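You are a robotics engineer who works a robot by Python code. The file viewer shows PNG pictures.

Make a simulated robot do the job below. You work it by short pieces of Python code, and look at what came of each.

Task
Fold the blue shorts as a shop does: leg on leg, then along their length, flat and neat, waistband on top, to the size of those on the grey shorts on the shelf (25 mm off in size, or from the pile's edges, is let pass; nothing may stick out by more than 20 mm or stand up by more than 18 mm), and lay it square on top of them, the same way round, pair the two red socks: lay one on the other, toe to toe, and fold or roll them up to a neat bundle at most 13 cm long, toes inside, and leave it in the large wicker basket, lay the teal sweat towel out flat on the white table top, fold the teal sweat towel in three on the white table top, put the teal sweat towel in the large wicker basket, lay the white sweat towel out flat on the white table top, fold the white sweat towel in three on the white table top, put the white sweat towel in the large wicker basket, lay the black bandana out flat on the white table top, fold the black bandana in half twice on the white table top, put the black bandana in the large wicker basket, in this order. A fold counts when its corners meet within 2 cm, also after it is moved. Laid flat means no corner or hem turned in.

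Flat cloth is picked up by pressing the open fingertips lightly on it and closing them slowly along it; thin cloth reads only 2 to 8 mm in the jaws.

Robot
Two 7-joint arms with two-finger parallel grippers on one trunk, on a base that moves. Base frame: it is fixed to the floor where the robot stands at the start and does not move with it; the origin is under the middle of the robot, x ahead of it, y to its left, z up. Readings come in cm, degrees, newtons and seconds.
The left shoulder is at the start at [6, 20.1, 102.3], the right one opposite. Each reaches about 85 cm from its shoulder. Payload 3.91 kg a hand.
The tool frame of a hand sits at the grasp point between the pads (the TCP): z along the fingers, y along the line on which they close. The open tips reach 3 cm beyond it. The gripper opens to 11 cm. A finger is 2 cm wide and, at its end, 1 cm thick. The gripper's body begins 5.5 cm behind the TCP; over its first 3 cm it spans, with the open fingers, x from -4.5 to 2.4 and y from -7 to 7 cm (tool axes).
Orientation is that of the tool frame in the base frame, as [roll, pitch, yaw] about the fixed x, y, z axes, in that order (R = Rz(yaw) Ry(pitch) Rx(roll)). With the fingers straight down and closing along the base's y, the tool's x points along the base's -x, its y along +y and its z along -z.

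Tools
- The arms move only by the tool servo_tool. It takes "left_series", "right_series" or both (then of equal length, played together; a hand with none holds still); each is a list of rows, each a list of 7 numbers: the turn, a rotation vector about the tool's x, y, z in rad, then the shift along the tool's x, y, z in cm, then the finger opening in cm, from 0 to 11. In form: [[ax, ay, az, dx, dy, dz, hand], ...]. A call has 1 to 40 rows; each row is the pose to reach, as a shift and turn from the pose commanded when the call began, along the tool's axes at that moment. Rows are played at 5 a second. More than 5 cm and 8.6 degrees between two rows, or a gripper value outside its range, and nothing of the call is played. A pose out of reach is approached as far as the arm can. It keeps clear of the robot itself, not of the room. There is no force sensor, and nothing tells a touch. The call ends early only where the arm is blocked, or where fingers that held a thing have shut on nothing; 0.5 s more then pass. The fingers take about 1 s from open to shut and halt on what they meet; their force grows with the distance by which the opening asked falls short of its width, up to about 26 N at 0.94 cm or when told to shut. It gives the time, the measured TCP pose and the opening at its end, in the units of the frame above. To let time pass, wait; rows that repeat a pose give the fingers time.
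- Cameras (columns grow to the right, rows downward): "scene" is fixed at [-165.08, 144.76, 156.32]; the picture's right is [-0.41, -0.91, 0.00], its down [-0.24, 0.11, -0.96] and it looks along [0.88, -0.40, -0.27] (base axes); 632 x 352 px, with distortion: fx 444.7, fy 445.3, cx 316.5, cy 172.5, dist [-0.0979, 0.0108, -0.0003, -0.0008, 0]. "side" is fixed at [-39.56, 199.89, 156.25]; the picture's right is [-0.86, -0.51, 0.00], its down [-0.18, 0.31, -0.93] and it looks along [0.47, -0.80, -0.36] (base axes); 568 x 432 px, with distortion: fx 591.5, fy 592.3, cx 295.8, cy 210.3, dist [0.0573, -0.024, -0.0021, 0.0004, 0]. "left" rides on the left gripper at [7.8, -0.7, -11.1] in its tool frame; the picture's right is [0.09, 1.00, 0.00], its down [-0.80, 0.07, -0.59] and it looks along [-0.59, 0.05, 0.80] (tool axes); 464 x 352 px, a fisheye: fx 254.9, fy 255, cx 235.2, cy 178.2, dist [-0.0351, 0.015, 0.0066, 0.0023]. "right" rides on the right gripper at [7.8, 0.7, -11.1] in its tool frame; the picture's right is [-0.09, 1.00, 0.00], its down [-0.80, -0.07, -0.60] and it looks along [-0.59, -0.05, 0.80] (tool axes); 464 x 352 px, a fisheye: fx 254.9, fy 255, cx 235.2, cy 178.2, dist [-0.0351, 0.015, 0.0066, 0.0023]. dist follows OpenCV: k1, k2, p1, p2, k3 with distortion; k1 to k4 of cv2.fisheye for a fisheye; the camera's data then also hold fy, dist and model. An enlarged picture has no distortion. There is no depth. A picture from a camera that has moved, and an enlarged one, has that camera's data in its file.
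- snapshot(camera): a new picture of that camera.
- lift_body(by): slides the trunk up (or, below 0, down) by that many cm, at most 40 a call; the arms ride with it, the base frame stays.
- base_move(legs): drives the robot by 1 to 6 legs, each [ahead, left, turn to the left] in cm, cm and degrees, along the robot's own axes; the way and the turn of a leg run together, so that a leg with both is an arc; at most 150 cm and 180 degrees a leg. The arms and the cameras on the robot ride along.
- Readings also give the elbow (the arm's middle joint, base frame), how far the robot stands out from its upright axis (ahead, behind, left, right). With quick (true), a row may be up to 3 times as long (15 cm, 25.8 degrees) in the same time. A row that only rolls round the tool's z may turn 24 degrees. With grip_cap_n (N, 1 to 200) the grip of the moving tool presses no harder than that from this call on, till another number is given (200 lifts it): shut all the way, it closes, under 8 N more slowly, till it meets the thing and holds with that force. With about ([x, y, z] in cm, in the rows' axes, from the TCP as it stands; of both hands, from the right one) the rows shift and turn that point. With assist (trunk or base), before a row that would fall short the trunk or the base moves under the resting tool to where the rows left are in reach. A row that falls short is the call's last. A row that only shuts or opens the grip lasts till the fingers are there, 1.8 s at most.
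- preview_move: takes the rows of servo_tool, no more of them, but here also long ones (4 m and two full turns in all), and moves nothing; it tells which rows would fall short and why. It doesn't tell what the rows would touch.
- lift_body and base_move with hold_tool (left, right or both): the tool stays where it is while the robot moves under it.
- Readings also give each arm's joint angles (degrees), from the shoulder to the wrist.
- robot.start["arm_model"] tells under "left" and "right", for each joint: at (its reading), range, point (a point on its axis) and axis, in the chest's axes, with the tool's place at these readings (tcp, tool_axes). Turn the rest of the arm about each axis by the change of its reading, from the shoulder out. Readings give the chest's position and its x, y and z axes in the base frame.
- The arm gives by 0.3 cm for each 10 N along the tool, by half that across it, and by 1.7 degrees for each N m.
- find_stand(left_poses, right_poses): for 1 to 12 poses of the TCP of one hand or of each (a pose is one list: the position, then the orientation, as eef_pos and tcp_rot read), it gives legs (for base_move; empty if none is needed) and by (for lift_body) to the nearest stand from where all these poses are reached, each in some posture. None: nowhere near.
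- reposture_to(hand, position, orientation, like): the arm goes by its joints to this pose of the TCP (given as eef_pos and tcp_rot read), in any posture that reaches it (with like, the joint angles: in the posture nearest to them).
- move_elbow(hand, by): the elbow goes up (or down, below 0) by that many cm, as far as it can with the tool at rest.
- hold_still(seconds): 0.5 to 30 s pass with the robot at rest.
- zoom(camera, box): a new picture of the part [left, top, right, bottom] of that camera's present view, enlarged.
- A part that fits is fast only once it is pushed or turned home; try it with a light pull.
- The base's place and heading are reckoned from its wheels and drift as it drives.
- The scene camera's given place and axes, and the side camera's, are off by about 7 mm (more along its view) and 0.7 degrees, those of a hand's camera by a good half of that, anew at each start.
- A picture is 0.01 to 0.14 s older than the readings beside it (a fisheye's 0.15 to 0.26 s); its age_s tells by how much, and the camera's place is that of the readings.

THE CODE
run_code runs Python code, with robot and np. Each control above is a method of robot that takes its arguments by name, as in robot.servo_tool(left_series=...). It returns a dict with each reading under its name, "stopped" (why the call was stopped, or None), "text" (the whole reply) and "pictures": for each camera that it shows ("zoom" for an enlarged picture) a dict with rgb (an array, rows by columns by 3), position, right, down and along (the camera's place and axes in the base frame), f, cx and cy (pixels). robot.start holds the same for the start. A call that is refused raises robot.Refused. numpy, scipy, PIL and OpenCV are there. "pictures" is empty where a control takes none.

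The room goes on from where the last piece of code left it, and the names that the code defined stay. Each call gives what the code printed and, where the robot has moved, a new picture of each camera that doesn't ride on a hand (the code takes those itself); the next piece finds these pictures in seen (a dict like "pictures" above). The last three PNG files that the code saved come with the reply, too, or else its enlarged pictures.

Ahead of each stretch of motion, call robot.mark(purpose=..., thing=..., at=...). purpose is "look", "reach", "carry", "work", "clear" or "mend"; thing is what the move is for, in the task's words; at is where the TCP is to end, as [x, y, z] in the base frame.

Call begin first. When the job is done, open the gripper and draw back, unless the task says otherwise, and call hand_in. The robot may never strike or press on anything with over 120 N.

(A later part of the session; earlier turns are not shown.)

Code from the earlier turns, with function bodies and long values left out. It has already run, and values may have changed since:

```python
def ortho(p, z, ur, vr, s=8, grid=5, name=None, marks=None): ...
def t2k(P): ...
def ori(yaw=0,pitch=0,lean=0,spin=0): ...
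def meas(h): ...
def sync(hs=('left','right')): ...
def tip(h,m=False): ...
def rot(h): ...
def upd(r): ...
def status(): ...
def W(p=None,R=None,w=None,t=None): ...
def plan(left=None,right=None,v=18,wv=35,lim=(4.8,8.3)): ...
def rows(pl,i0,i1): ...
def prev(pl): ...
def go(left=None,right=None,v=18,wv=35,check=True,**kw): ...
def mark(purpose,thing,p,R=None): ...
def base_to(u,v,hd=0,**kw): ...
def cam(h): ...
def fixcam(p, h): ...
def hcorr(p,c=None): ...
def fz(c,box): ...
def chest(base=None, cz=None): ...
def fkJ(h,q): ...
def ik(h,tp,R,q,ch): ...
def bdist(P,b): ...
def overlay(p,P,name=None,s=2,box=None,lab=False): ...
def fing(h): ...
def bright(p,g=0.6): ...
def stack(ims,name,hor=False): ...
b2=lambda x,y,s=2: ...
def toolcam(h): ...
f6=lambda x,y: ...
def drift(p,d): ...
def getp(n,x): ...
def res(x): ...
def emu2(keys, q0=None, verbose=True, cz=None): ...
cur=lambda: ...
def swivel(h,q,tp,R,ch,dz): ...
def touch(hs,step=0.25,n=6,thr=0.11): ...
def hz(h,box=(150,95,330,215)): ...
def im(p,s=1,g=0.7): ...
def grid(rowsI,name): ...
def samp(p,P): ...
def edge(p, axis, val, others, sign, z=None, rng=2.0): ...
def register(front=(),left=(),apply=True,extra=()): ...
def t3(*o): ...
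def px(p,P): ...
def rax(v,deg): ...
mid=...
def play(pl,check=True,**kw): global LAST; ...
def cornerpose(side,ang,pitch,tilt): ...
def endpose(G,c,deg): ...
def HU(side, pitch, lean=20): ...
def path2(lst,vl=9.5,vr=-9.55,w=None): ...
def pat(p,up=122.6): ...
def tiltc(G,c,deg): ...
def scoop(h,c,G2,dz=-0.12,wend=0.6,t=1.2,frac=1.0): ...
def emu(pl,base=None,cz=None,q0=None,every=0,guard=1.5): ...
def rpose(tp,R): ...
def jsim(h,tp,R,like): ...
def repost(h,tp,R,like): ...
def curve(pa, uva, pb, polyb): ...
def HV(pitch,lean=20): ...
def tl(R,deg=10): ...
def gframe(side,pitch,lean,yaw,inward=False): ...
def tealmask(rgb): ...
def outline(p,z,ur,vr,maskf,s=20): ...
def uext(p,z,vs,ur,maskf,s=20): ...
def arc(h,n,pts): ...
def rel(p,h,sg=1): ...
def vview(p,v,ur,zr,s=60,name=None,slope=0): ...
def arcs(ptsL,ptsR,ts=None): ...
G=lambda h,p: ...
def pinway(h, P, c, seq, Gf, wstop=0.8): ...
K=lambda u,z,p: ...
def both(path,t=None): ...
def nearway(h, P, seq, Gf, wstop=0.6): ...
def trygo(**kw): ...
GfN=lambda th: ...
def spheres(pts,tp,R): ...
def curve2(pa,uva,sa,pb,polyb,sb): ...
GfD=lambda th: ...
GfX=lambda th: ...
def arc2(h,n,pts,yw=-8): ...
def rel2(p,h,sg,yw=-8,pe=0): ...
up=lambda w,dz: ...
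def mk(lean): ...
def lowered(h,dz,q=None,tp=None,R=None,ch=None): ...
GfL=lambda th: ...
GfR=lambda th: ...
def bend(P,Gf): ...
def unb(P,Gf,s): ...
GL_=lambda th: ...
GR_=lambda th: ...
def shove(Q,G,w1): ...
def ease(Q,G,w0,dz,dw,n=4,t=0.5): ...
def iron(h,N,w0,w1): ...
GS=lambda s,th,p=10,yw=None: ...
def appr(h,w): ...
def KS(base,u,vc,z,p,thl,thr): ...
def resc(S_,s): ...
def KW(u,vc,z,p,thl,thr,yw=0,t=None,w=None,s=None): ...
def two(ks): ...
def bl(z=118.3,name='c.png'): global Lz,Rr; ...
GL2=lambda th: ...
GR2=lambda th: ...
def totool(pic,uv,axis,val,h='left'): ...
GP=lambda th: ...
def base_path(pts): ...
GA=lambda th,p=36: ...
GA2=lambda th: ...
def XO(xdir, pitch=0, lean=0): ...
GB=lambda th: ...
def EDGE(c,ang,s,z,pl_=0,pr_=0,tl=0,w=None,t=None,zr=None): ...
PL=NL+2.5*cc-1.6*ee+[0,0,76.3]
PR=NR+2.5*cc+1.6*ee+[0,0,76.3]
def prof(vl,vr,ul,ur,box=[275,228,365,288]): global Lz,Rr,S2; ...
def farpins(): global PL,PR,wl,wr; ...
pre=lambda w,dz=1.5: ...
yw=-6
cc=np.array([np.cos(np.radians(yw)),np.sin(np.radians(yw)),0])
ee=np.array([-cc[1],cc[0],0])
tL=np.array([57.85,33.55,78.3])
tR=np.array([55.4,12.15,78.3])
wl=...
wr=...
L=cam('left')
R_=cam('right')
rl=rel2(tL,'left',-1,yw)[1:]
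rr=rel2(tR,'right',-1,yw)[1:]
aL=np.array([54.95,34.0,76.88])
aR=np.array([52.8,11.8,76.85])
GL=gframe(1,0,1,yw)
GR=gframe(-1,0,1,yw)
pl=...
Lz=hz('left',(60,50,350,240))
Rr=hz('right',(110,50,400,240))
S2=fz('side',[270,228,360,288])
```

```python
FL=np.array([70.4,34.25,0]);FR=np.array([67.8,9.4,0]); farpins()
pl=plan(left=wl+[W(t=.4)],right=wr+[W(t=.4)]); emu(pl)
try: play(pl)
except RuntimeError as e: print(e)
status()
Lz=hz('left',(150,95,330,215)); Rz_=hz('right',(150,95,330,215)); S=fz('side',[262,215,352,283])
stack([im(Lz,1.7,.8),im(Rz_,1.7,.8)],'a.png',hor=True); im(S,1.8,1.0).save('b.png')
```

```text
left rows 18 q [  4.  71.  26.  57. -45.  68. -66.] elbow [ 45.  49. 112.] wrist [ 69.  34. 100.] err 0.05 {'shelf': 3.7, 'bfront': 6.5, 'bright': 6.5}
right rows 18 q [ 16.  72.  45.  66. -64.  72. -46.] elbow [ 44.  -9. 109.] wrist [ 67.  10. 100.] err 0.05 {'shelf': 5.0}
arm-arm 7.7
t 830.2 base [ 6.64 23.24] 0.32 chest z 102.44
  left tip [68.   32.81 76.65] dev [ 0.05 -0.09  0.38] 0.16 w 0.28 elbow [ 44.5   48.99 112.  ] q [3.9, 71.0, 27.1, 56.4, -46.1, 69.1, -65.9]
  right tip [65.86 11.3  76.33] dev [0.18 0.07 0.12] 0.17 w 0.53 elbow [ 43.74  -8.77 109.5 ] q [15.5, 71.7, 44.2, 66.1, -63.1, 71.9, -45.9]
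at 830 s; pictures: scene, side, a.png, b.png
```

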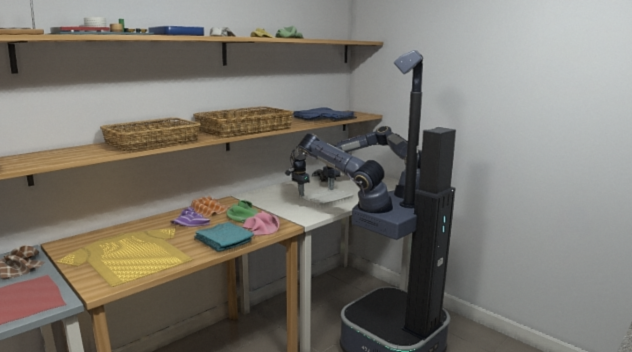

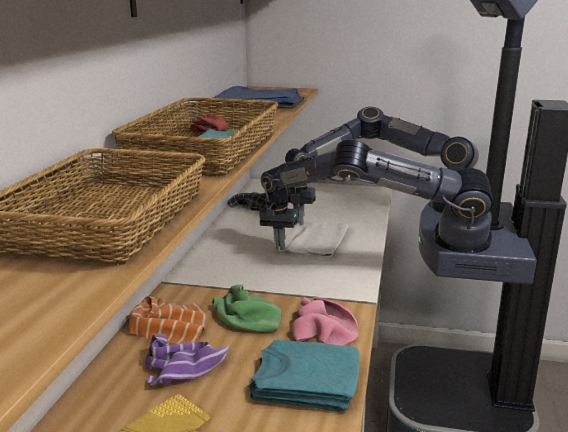

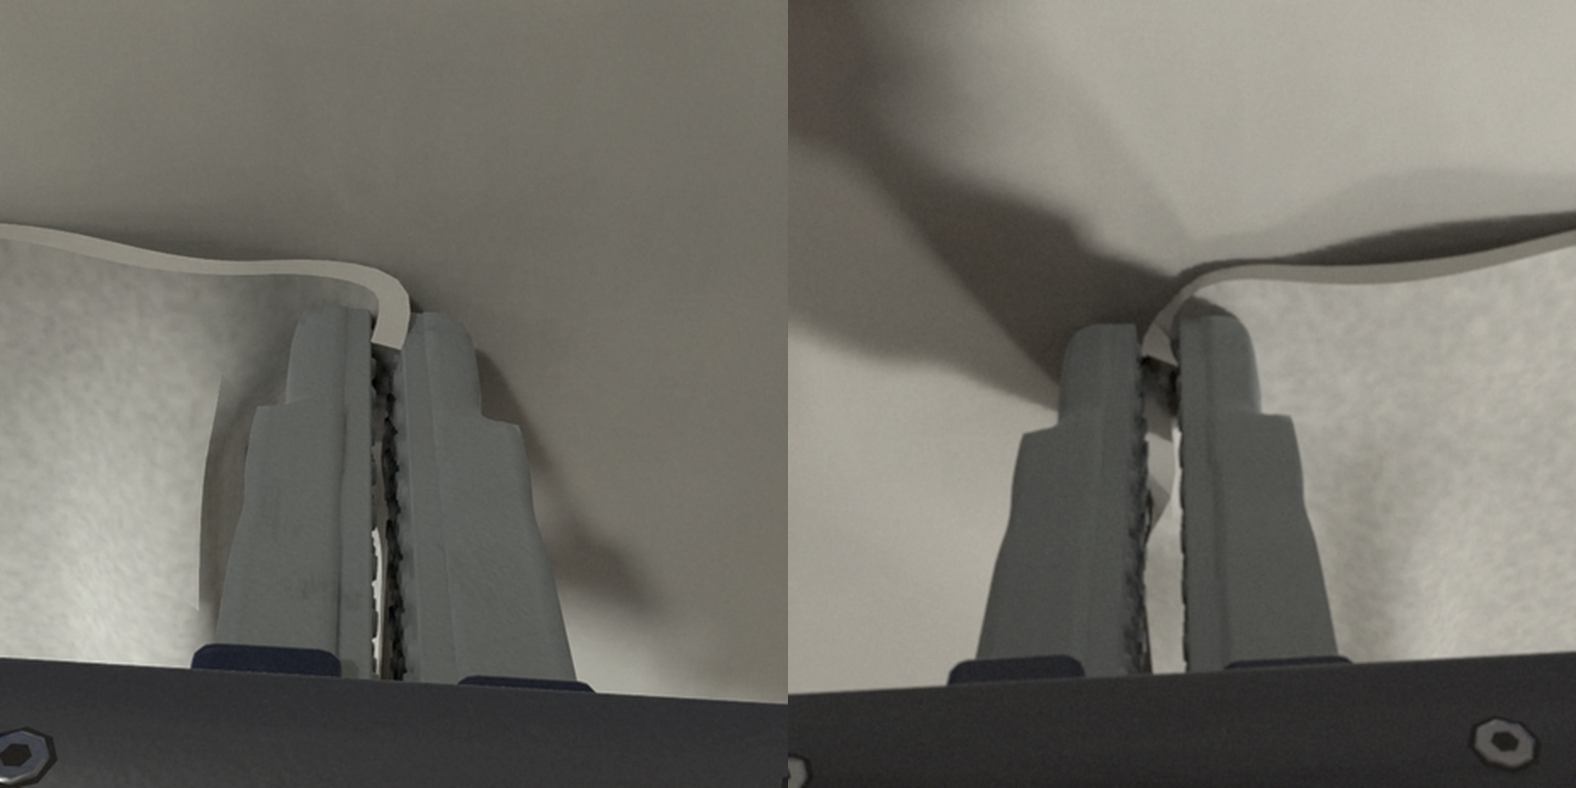

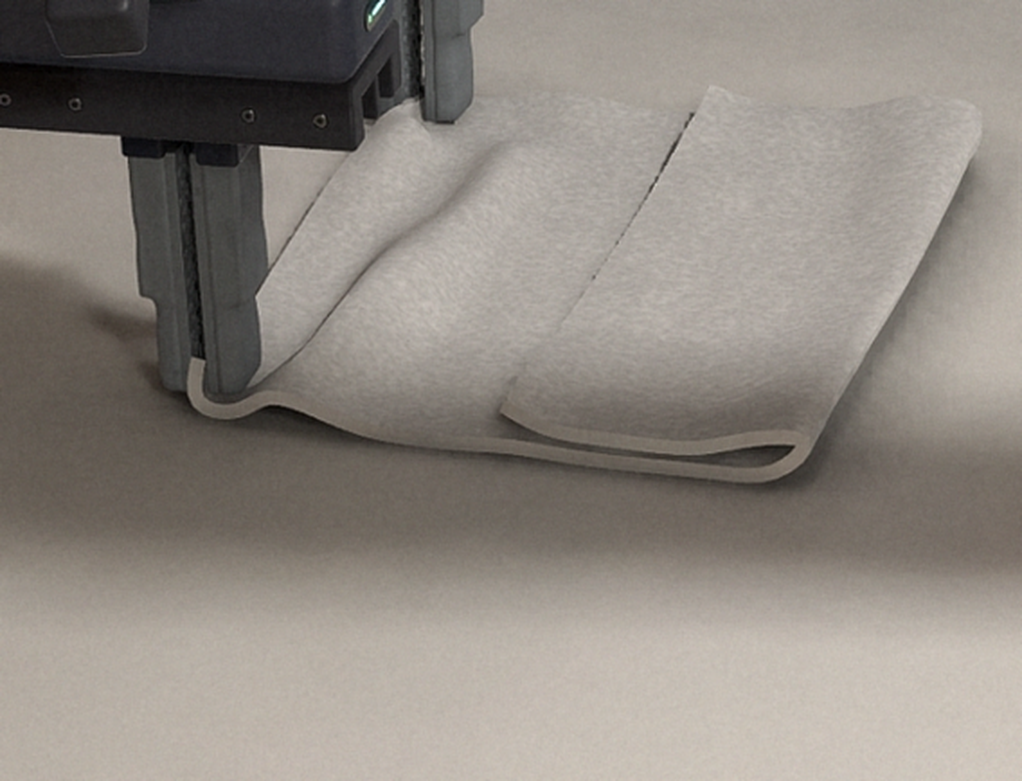

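```python
nL=FL-10.85*cc-1.5*ee+[0,0,76]; nR=FR-10.65*cc+1.65*ee+[0,0,76]
pts=[(8.2,3.0,-7),(5.6,6.0,1),(1.7,8.4,11),(-2.7,8.7,21),(-6.5,6.5,29)]
al=arc2('left',nL,pts,yw); ar=arc2('right',nR,[(d*0.98,z*0.98,p) for d,z,p in pts],yw)
mark('work','white sweat towel',al[-1]['p'],al[-1]['R'])
pl=plan(left=al,right=ar,v=8,wv=25); emu(pl)
try: play(pl)
except RuntimeError as e: print(e)
status()
prof(35.3,10.6,(47,67),(45,65),box=[285,232,355,284])
stack([ortho(Lz,77.0,(47,65),(28,40),s=44,grid=1),ortho(Rr,77.0,(45,63),(6,18),s=44,grid=1)],'c.png',hor=True)
```

```text
left rows 15 q [  -2.   35.   11.  126. -109.   24.   12.] elbow [ 32.  52. 129.] wrist [ 42.  37. 103.] err 0.04 {'shelf': 2.3, 'bfront': 5.0, 'bright': 5.0}
right rows 15 q [  14.   45.   39.  128. -107.   51.   21.] elbow [ 36. -11. 123.] wrist [ 40.  13. 103.] err 0.05 {'shelf': 3.4}
arm-arm 7.7
t 833.7 base [ 6.64 23.24] 0.32 chest z 102.4
  left tip [53.05 34.61 82.44] dev [ 0.06  0.04 -0.06] 0.27 w 0.26 elbow [ 32.05  52.09 128.6 ] q [-1.7, 35.1, 11.8, 125.7, -107.3, 24.3, 10.9]
  right tip [51.18 12.91 82.32] dev [ 0.13  0.09 -0.05] 0.09 w 0.48 elbow [ 35.87 -10.86 122.9 ] q [14.3, 45.0, 40.2, 127.9, -107.3, 52.1, 20.8]
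at 834 s; pictures: scene, side, a.png, b.png, c.png
```

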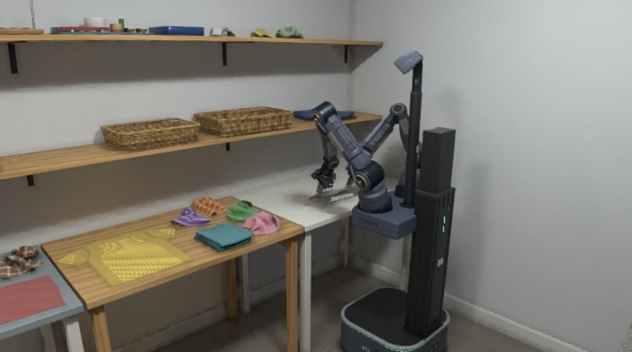

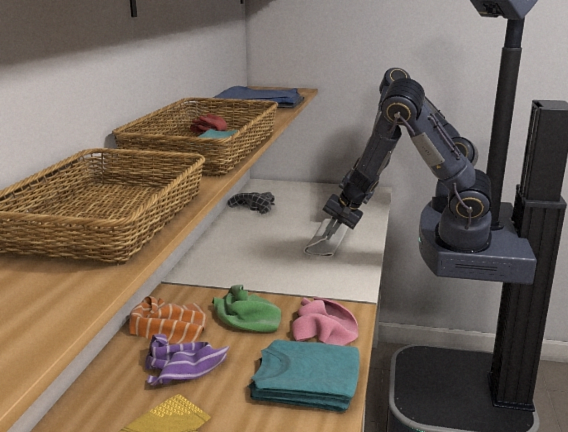

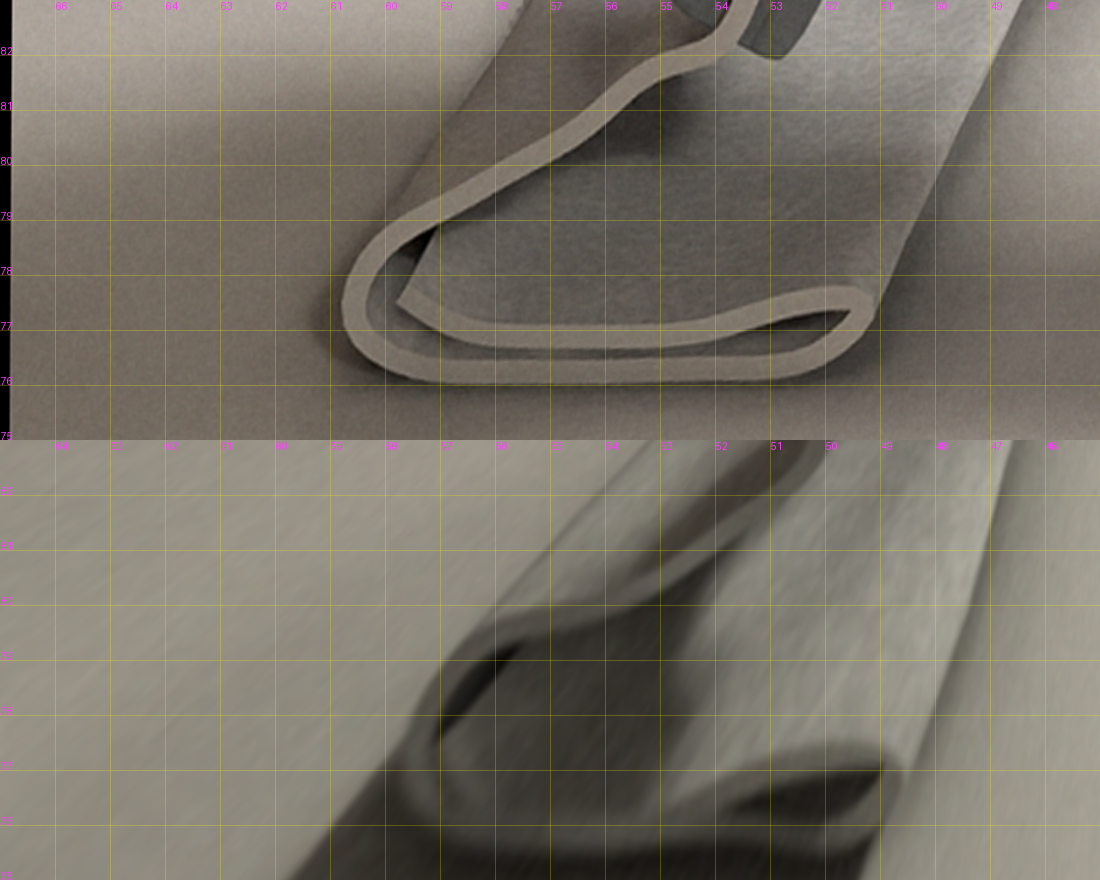

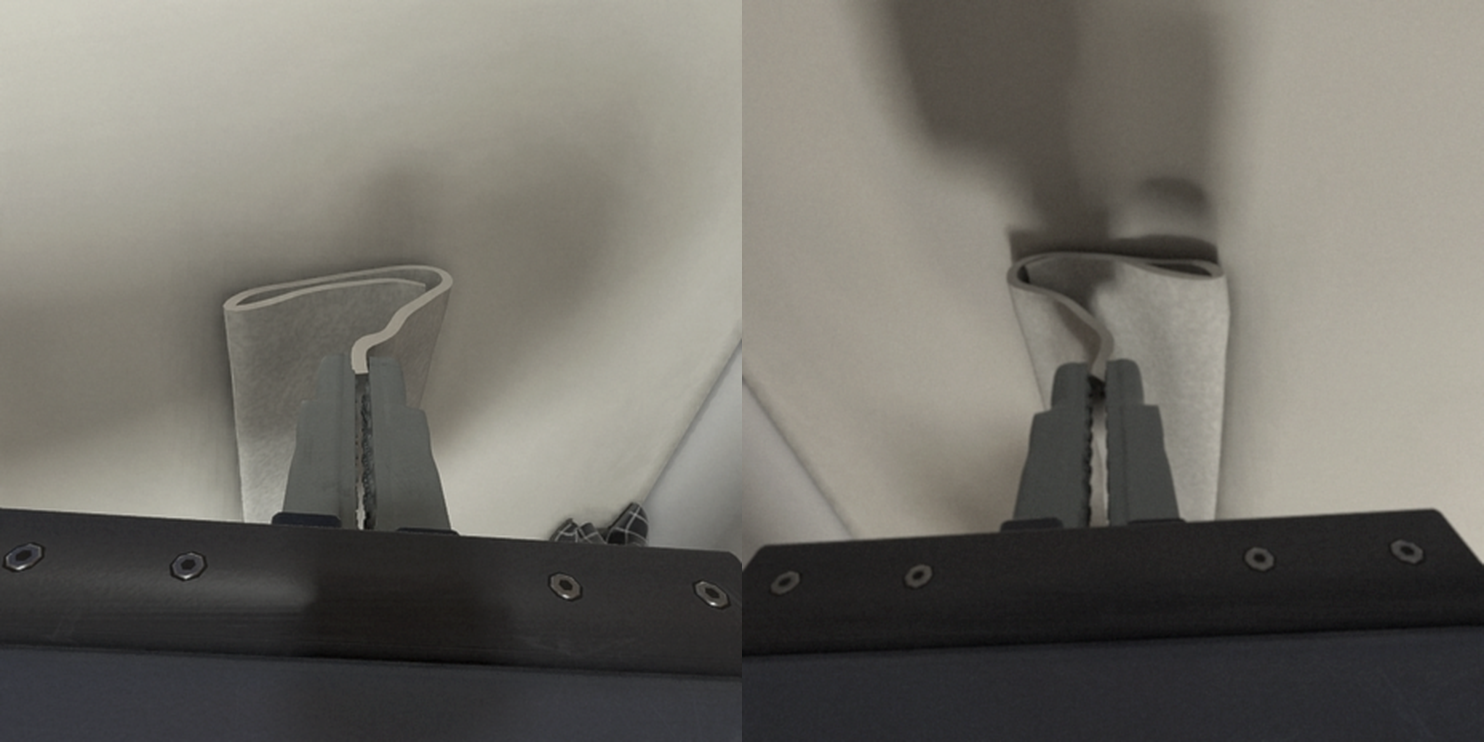

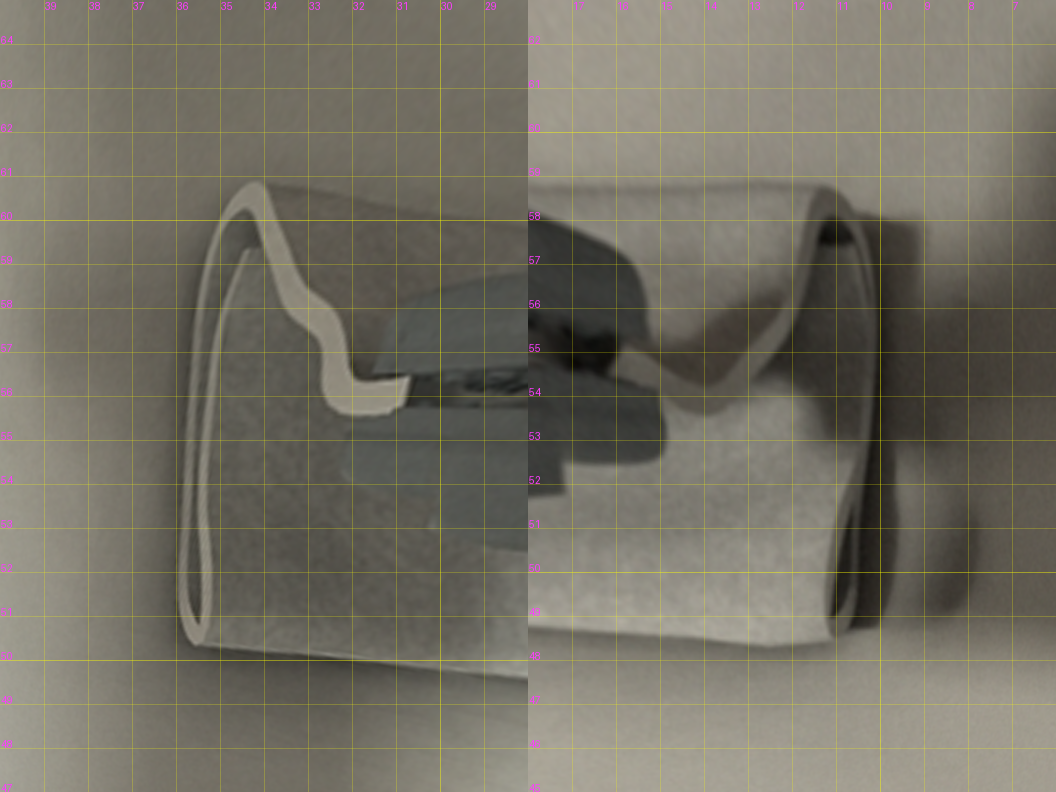

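```python
tL=np.array([51.9,34.4,79.0]); tR=np.array([50.05,12.7,78.9])
rl=rel2(tL,'left',1,yw); rr=rel2(tR,'right',1,yw)
mark('work','white sweat towel',tL,rl[0]['R'])
pl=plan(left=[W((52.15,34.5,80.8),gframe(1,32,3,yw),t=.7),rl[0]],right=[W((50.3,12.8,80.7),gframe(-1,32,3,yw),t=.7),rr[0]]); emu(pl)
try: play(pl)
except RuntimeError as e: print(e)
status()
prof(35.3,10.7,(47,67),(45,65),box=[285,232,355,284])
stack([ortho(Lz,77.0,(47,65),(28,40),s=44,grid=1),ortho(Rr,77.0,(45,63),(6,18),s=44,grid=1)],'c.png',hor=True)
```

```text
left rows 10 q [   7.   44.   19.  131. -136.   37.   34.] elbow [ 36.  54. 124.] wrist [39. 37. 98.] err 0.03 {'table': 6.7}
right rows 10 q [  14.   53.   36.  132. -125.   59.   35.] elbow [ 39. -10. 119.] wrist [37. 13. 98.] err 0.04 {'table': 6.6}
arm-arm 7.7
t 836.1 base [ 6.64 23.24] 0.32 chest z 102.4
  left tip [52.01 34.44 78.98] dev [ 0.11  0.04 -0.02] 0.09 w 0.26 elbow [ 35.83  54.23 124.3 ] q [7.2, 43.8, 19.0, 130.6, -135.5, 36.9, 33.6]
  right tip [50.12 12.8  78.79] dev [ 0.07  0.1  -0.11] 0.13 w 0.48 elbow [ 38.99 -10.08 119.3 ] q [13.8, 53.1, 35.9, 132.3, -125.6, 59.3, 35.6]
at 836 s; pictures: scene, side, a.png, b.png, c.png
```

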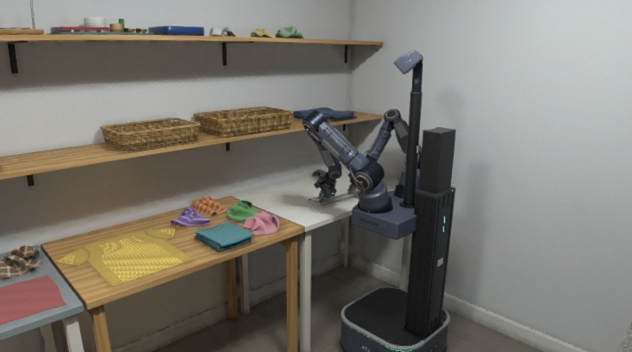

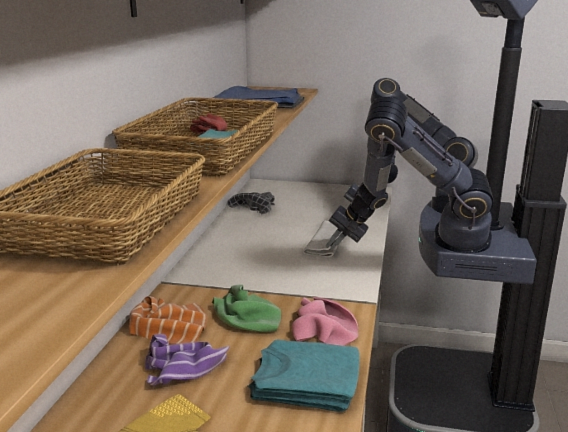

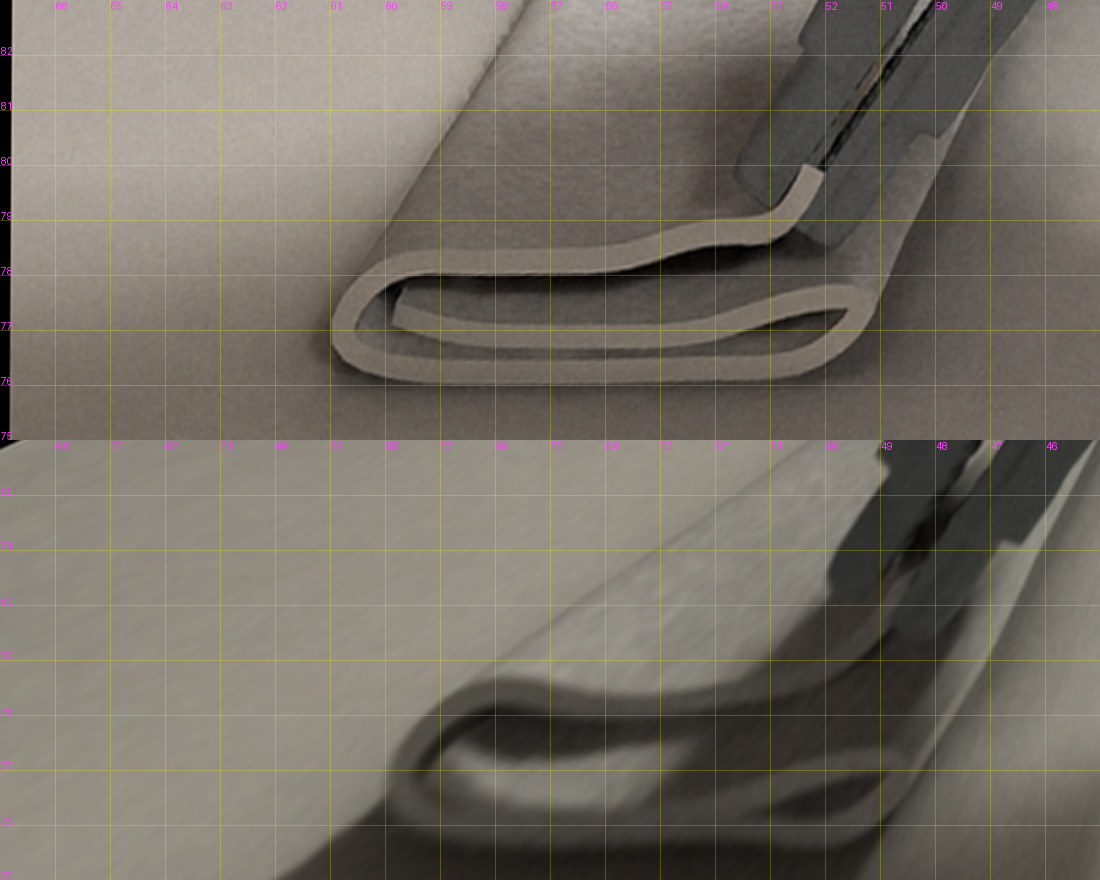

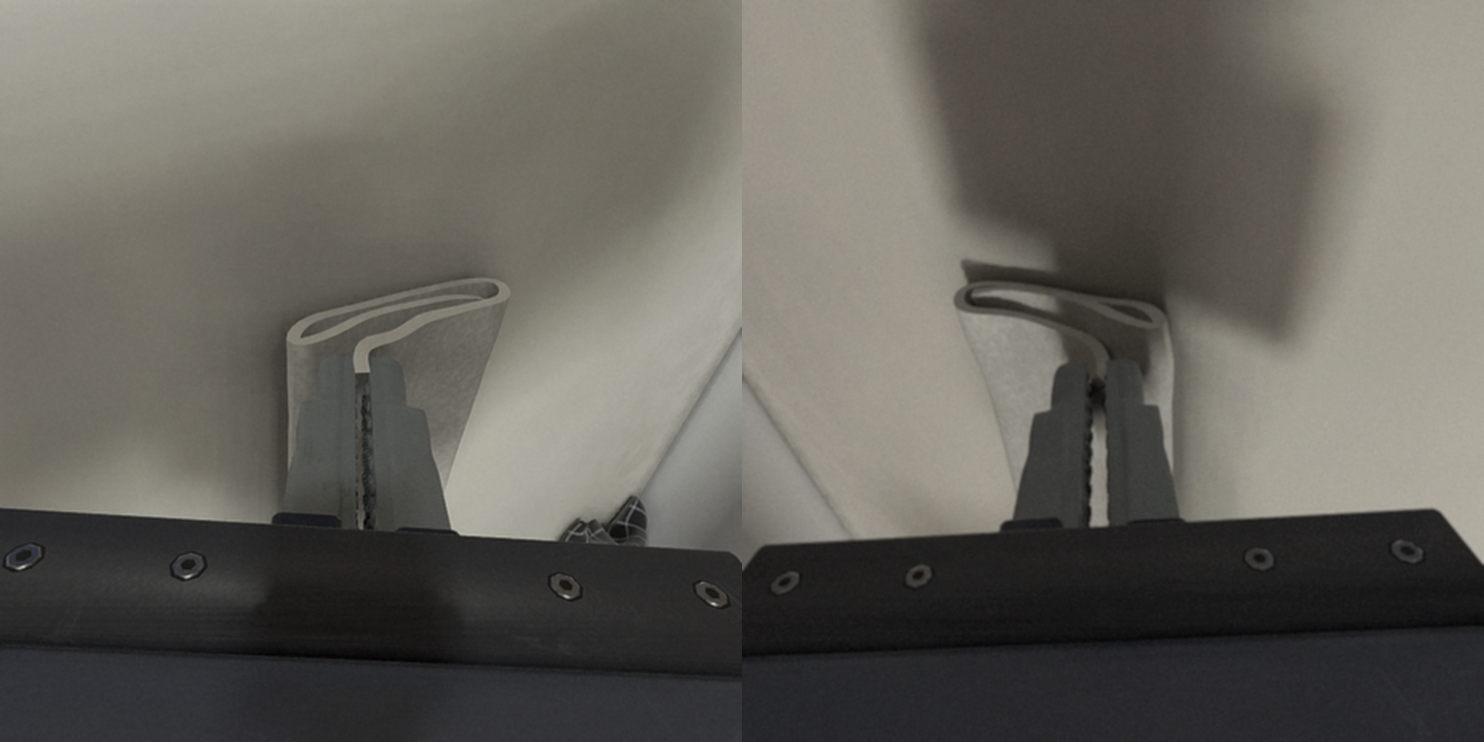

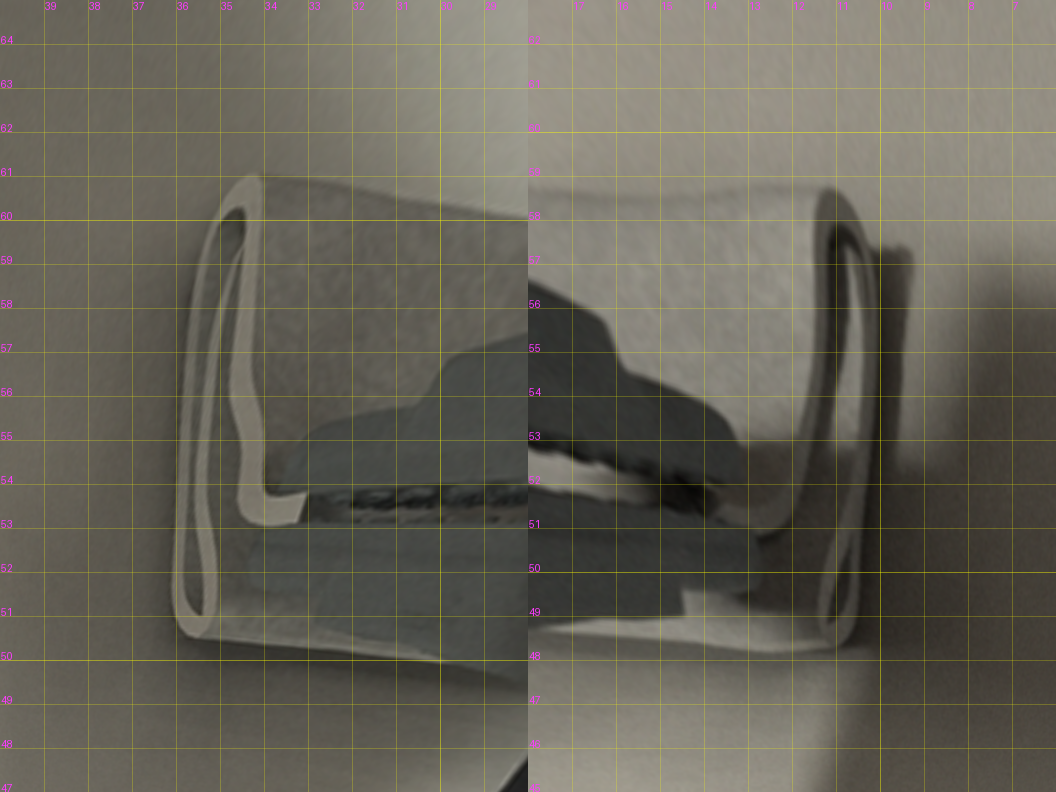

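```python
mark('clear','white sweat towel',rl[-1]['p'],rl[-1]['R'])
pl=plan(left=rl[1:],right=rr[1:]); emu(pl)
try: play(pl)
except RuntimeError as e: print(e)
status()
prof(35.3,10.7,(47,67),(45,65),box=[285,232,355,284])
stack([ortho(Lz,77.3,(47,65),(26,40),s=44,grid=1),ortho(Rr,77.3,(45,63),(6,20),s=44,grid=1)],'c.png',hor=True)
```

```text
left rows 12 q [  2.  35.  18. 117. -58.  34. -36.] elbow [ 32.  53. 128.] wrist [ 46.  36. 106.] err 0.02 {'table': 6.8}
right rows 12 q [ 17.  43.  43. 121. -77.  51.  -5.] elbow [ 35. -12. 123.] wrist [ 44.  12. 105.] err 0.05 {'table': 6.7}
arm-arm 7.7
t 839.2 base [ 6.64 23.24] 0.32 chest z 102.4
  left tip [50.44 34.58 82.62] dev [0.04 0.02 0.02] 0.17 w 4.85 elbow [ 32.   53.3 128.1] q [2.0, 35.1, 18.4, 117.7, -57.9, 33.8, -35.3]
  right tip [48.7  12.91 82.46] dev [ 0.14  0.05 -0.04] 0.29 w 5.12 elbow [ 34.93 -12.1  123.1 ] q [17.5, 43.3, 43.7, 120.4, -76.7, 50.5, -5.5]
at 839 s; pictures: scene, side, a.png, b.png, c.png
```

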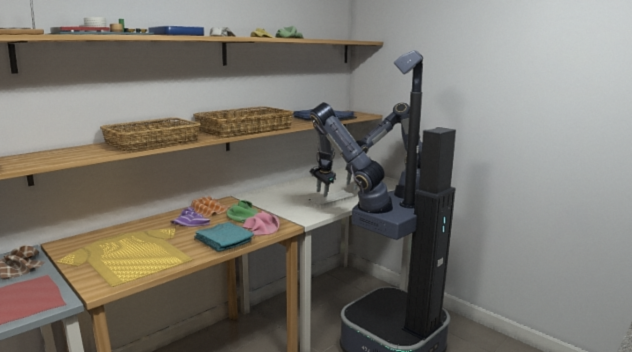

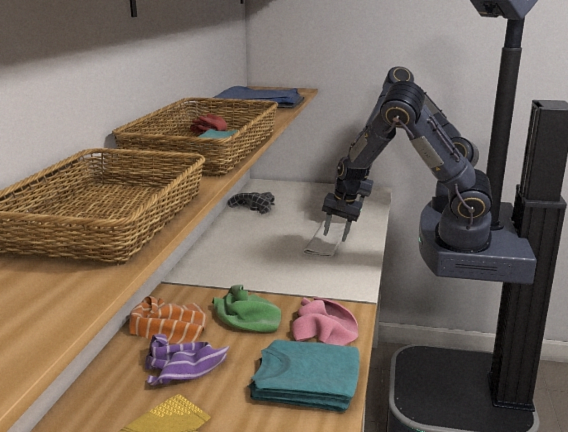

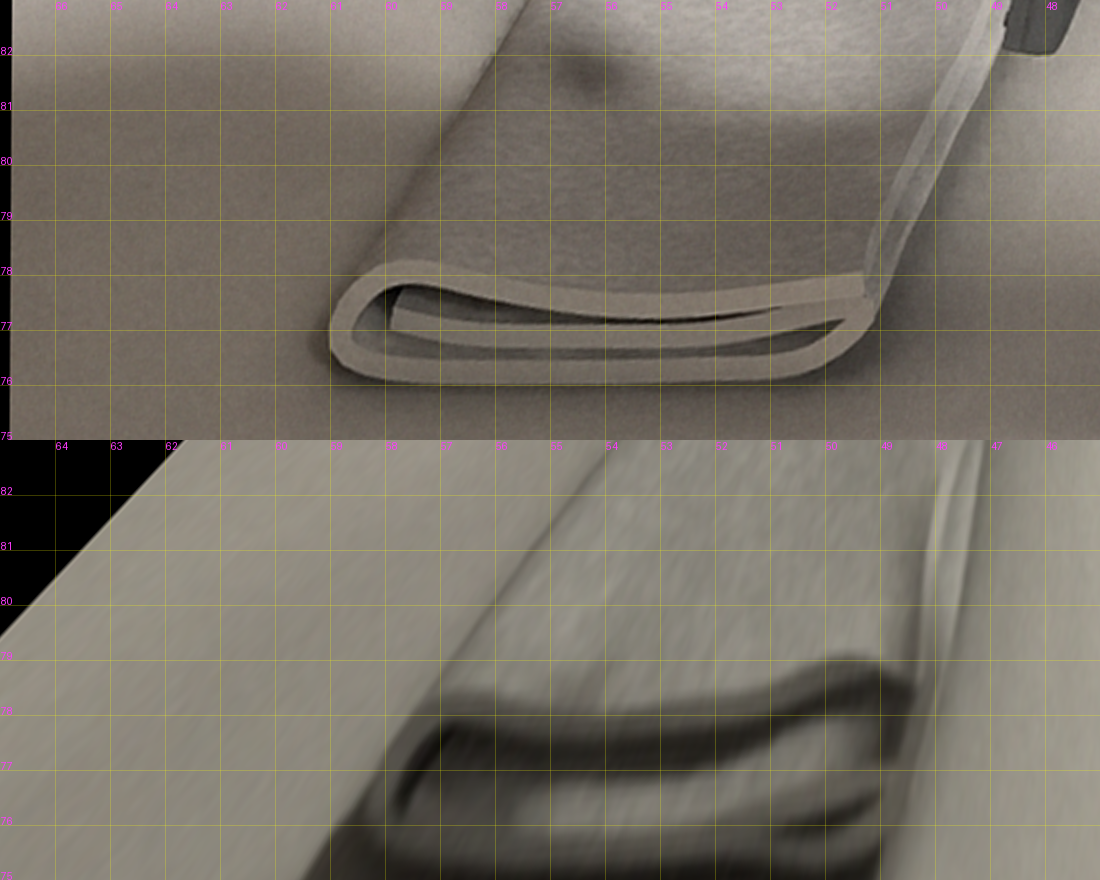

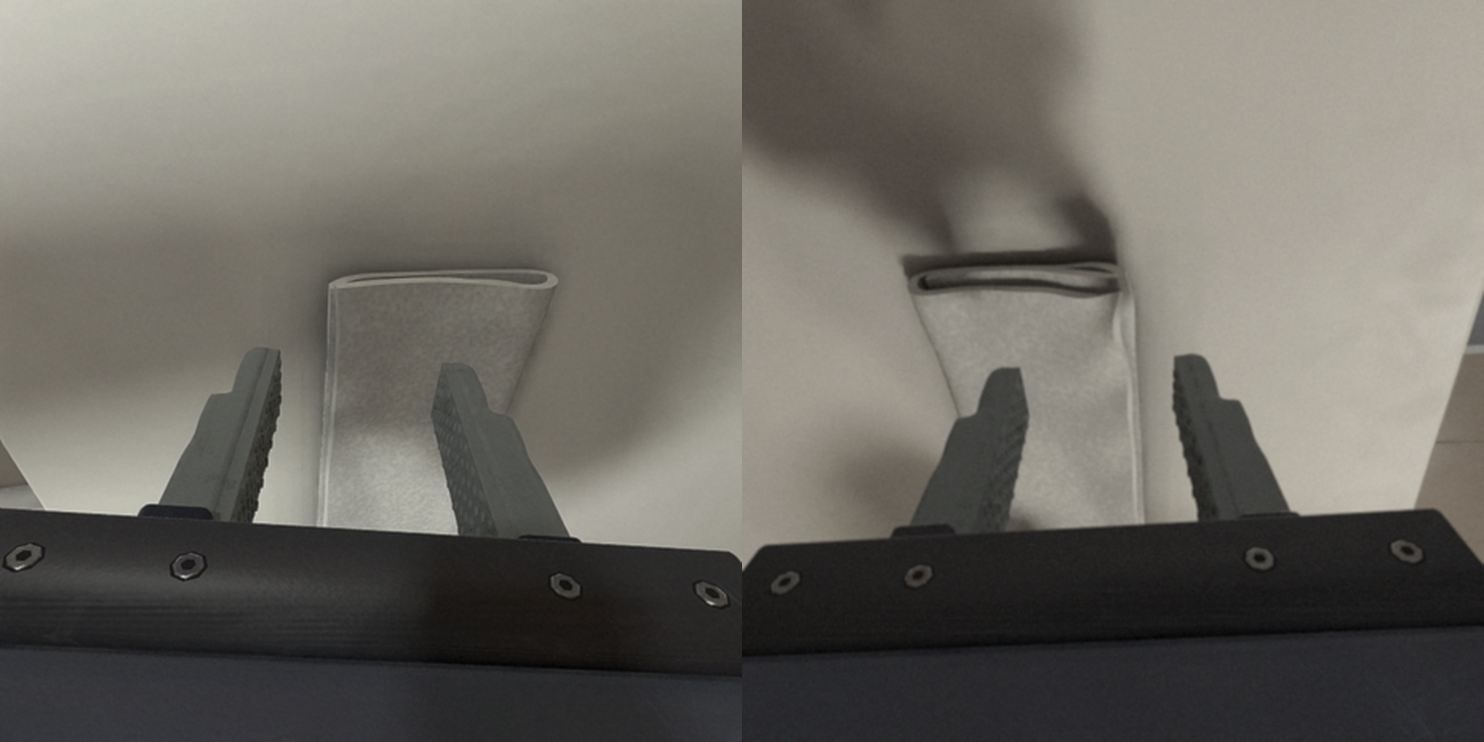

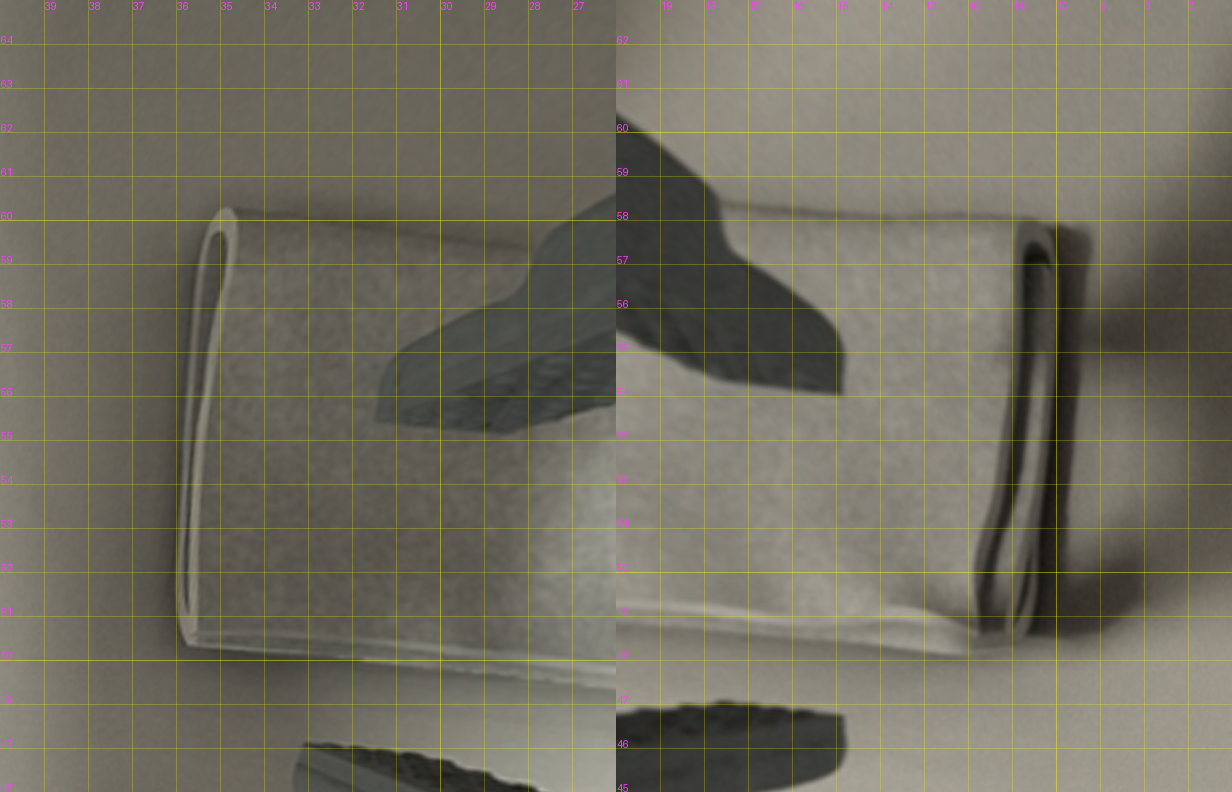

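```python
YS=-5; cs=np.array([np.cos(np.radians(YS)),np.sin(np.radians(YS)),0]); es=np.array([-cs[1],cs[0],0])
EL=np.array([55.3,35.55,0]); ER=np.array([53.1,10.7,0])
def endpins(zp=76.95,din=3.4):
    global wl,wr,PL,PR
    PL=EL-din*es+[0,0,zp]; PR=ER+din*es+[0,0,zp]
    seq=[(-11.5,4.4,.9),(-15,3.1,.6),(-18,2.4,.5),(-21,1.6,.5),(-22,.8,.5),(-22,0,.5)]
    wl=pinway('left',PL,es,seq,lambda th:GS(1,th,2,YS),wstop=.9); wr=pinway('right',PR,-es,seq,lambda th:GS(-1,th,2,YS),wstop=.9)
endpins()
mark('reach','white sweat towel',wl[-1]['p'],wl[-1]['R'])
hl=pre(wl[0],3.5); hr=pre(wr[0],3.5)
pl=plan(left=[W((52.5,35,84),mid(rot('left'),hl['R'],.5)),hl],right=[W((50.5,12,84),mid(rot('right'),hr['R'],.5)),hr],wv=40); emu(pl,every=3)
print(robot.preview_move(**rows(pl,0,len(pl['left'][0])))['text'])
```

```text
0 [50.51 34.61 82.82] [  3.  35.  20. 117. -57.  34. -39.] [ 32.  54. 128.] 0.0
   3 [51.39 34.91 83.82] [ 12.  35.  27. 115. -54.  37. -65.] [ 32.  56. 127.] 0.0
   6 [52.5 35.  84. ] [ 19.  39.  35. 111. -52.  42. -92.] [ 33.  58. 125.] 0.0
   9 [53.75 34.82 82.86] [  23.   45.   40.  105.  -53.   47. -116.] [ 35.  60. 122.] 0.0
   12 [55.02 34.38 80.39] [  24.   52.   42.  100.  -55.   52. -136.] [ 37.  60. 118.] 0.0
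left rows 14 q [  24.   53.   42.   99.  -56.   52. -139.] elbow [ 37.  60. 118.] wrist [ 55.  39. 103.] err 0.05 {}
   0 [48.65 12.78 82.73] [ 18.  43.  44. 120. -77.  51.  -9.] [ 35. -12. 123.] 0.0
   3 [49.45 12.28 83.79] [ 24.  43.  49. 119. -73.  50. -35.] [ 34. -14. 123.] 0.0
   6 [50.5 12.  84. ] [ 29.  45.  53. 116. -70.  52. -63.] [ 34. -16. 121.] 0.0
   9 [51.74 11.96 82.87] [ 32.  51.  56. 111. -69.  55. -90.] [ 35. -18. 118.] 0.0
   12 [53.03 11.94 80.4 ] [  33.   57.   56.  106.  -71.   58. -114.] [ 37. -18. 114.] 0.0
right rows 14 q [  33.   58.   56.  105.  -71.   59. -117.] elbow [ 37. -18. 114.] wrist [ 52.   7. 103.] err 0.05 {}
arm-arm 8.1
every row is in reach
at 839 s; pictures: scene, side
```

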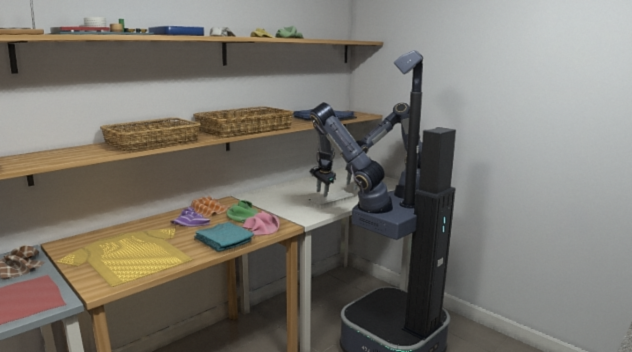

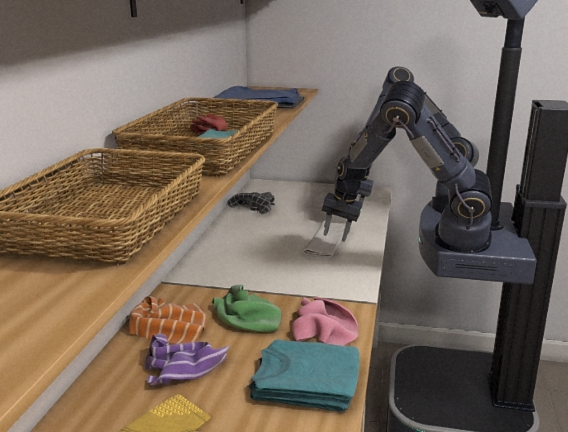

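```python
play(pl); status()
Lz=hz('left',(90,40,390,265)); Rr=hz('right',(90,40,390,265))
stack([ortho(Lz,77.0,(47,65),(26,40),s=44,grid=1),ortho(Rr,77.0,(45,63),(6,20),s=44,grid=1)],'c.png',hor=True); stack([im(Lz,1.6,.9),im(Rr,1.6,.9)],'b.png',hor=True)
```

```text
t 842.5 base [ 6.64 23.24] 0.32 chest z 102.36
  left tip [55.23 34.37 79.94] dev [ 0.04  0.06 -0.07] 0.34 w 4.55 elbow [ 37.2   60.26 118.  ] q [23.5, 52.6, 41.7, 99.1, -55.0, 52.1, -139.3]
  right tip [53.28 12.   79.92] dev [ 0.07  0.06 -0.09] 0.21 w 4.52 elbow [ 36.95 -17.77 113.7 ] q [32.7, 58.3, 56.0, 105.5, -70.7, 58.9, -116.9]
at 842 s; pictures: scene, side, c.png, b.png
```

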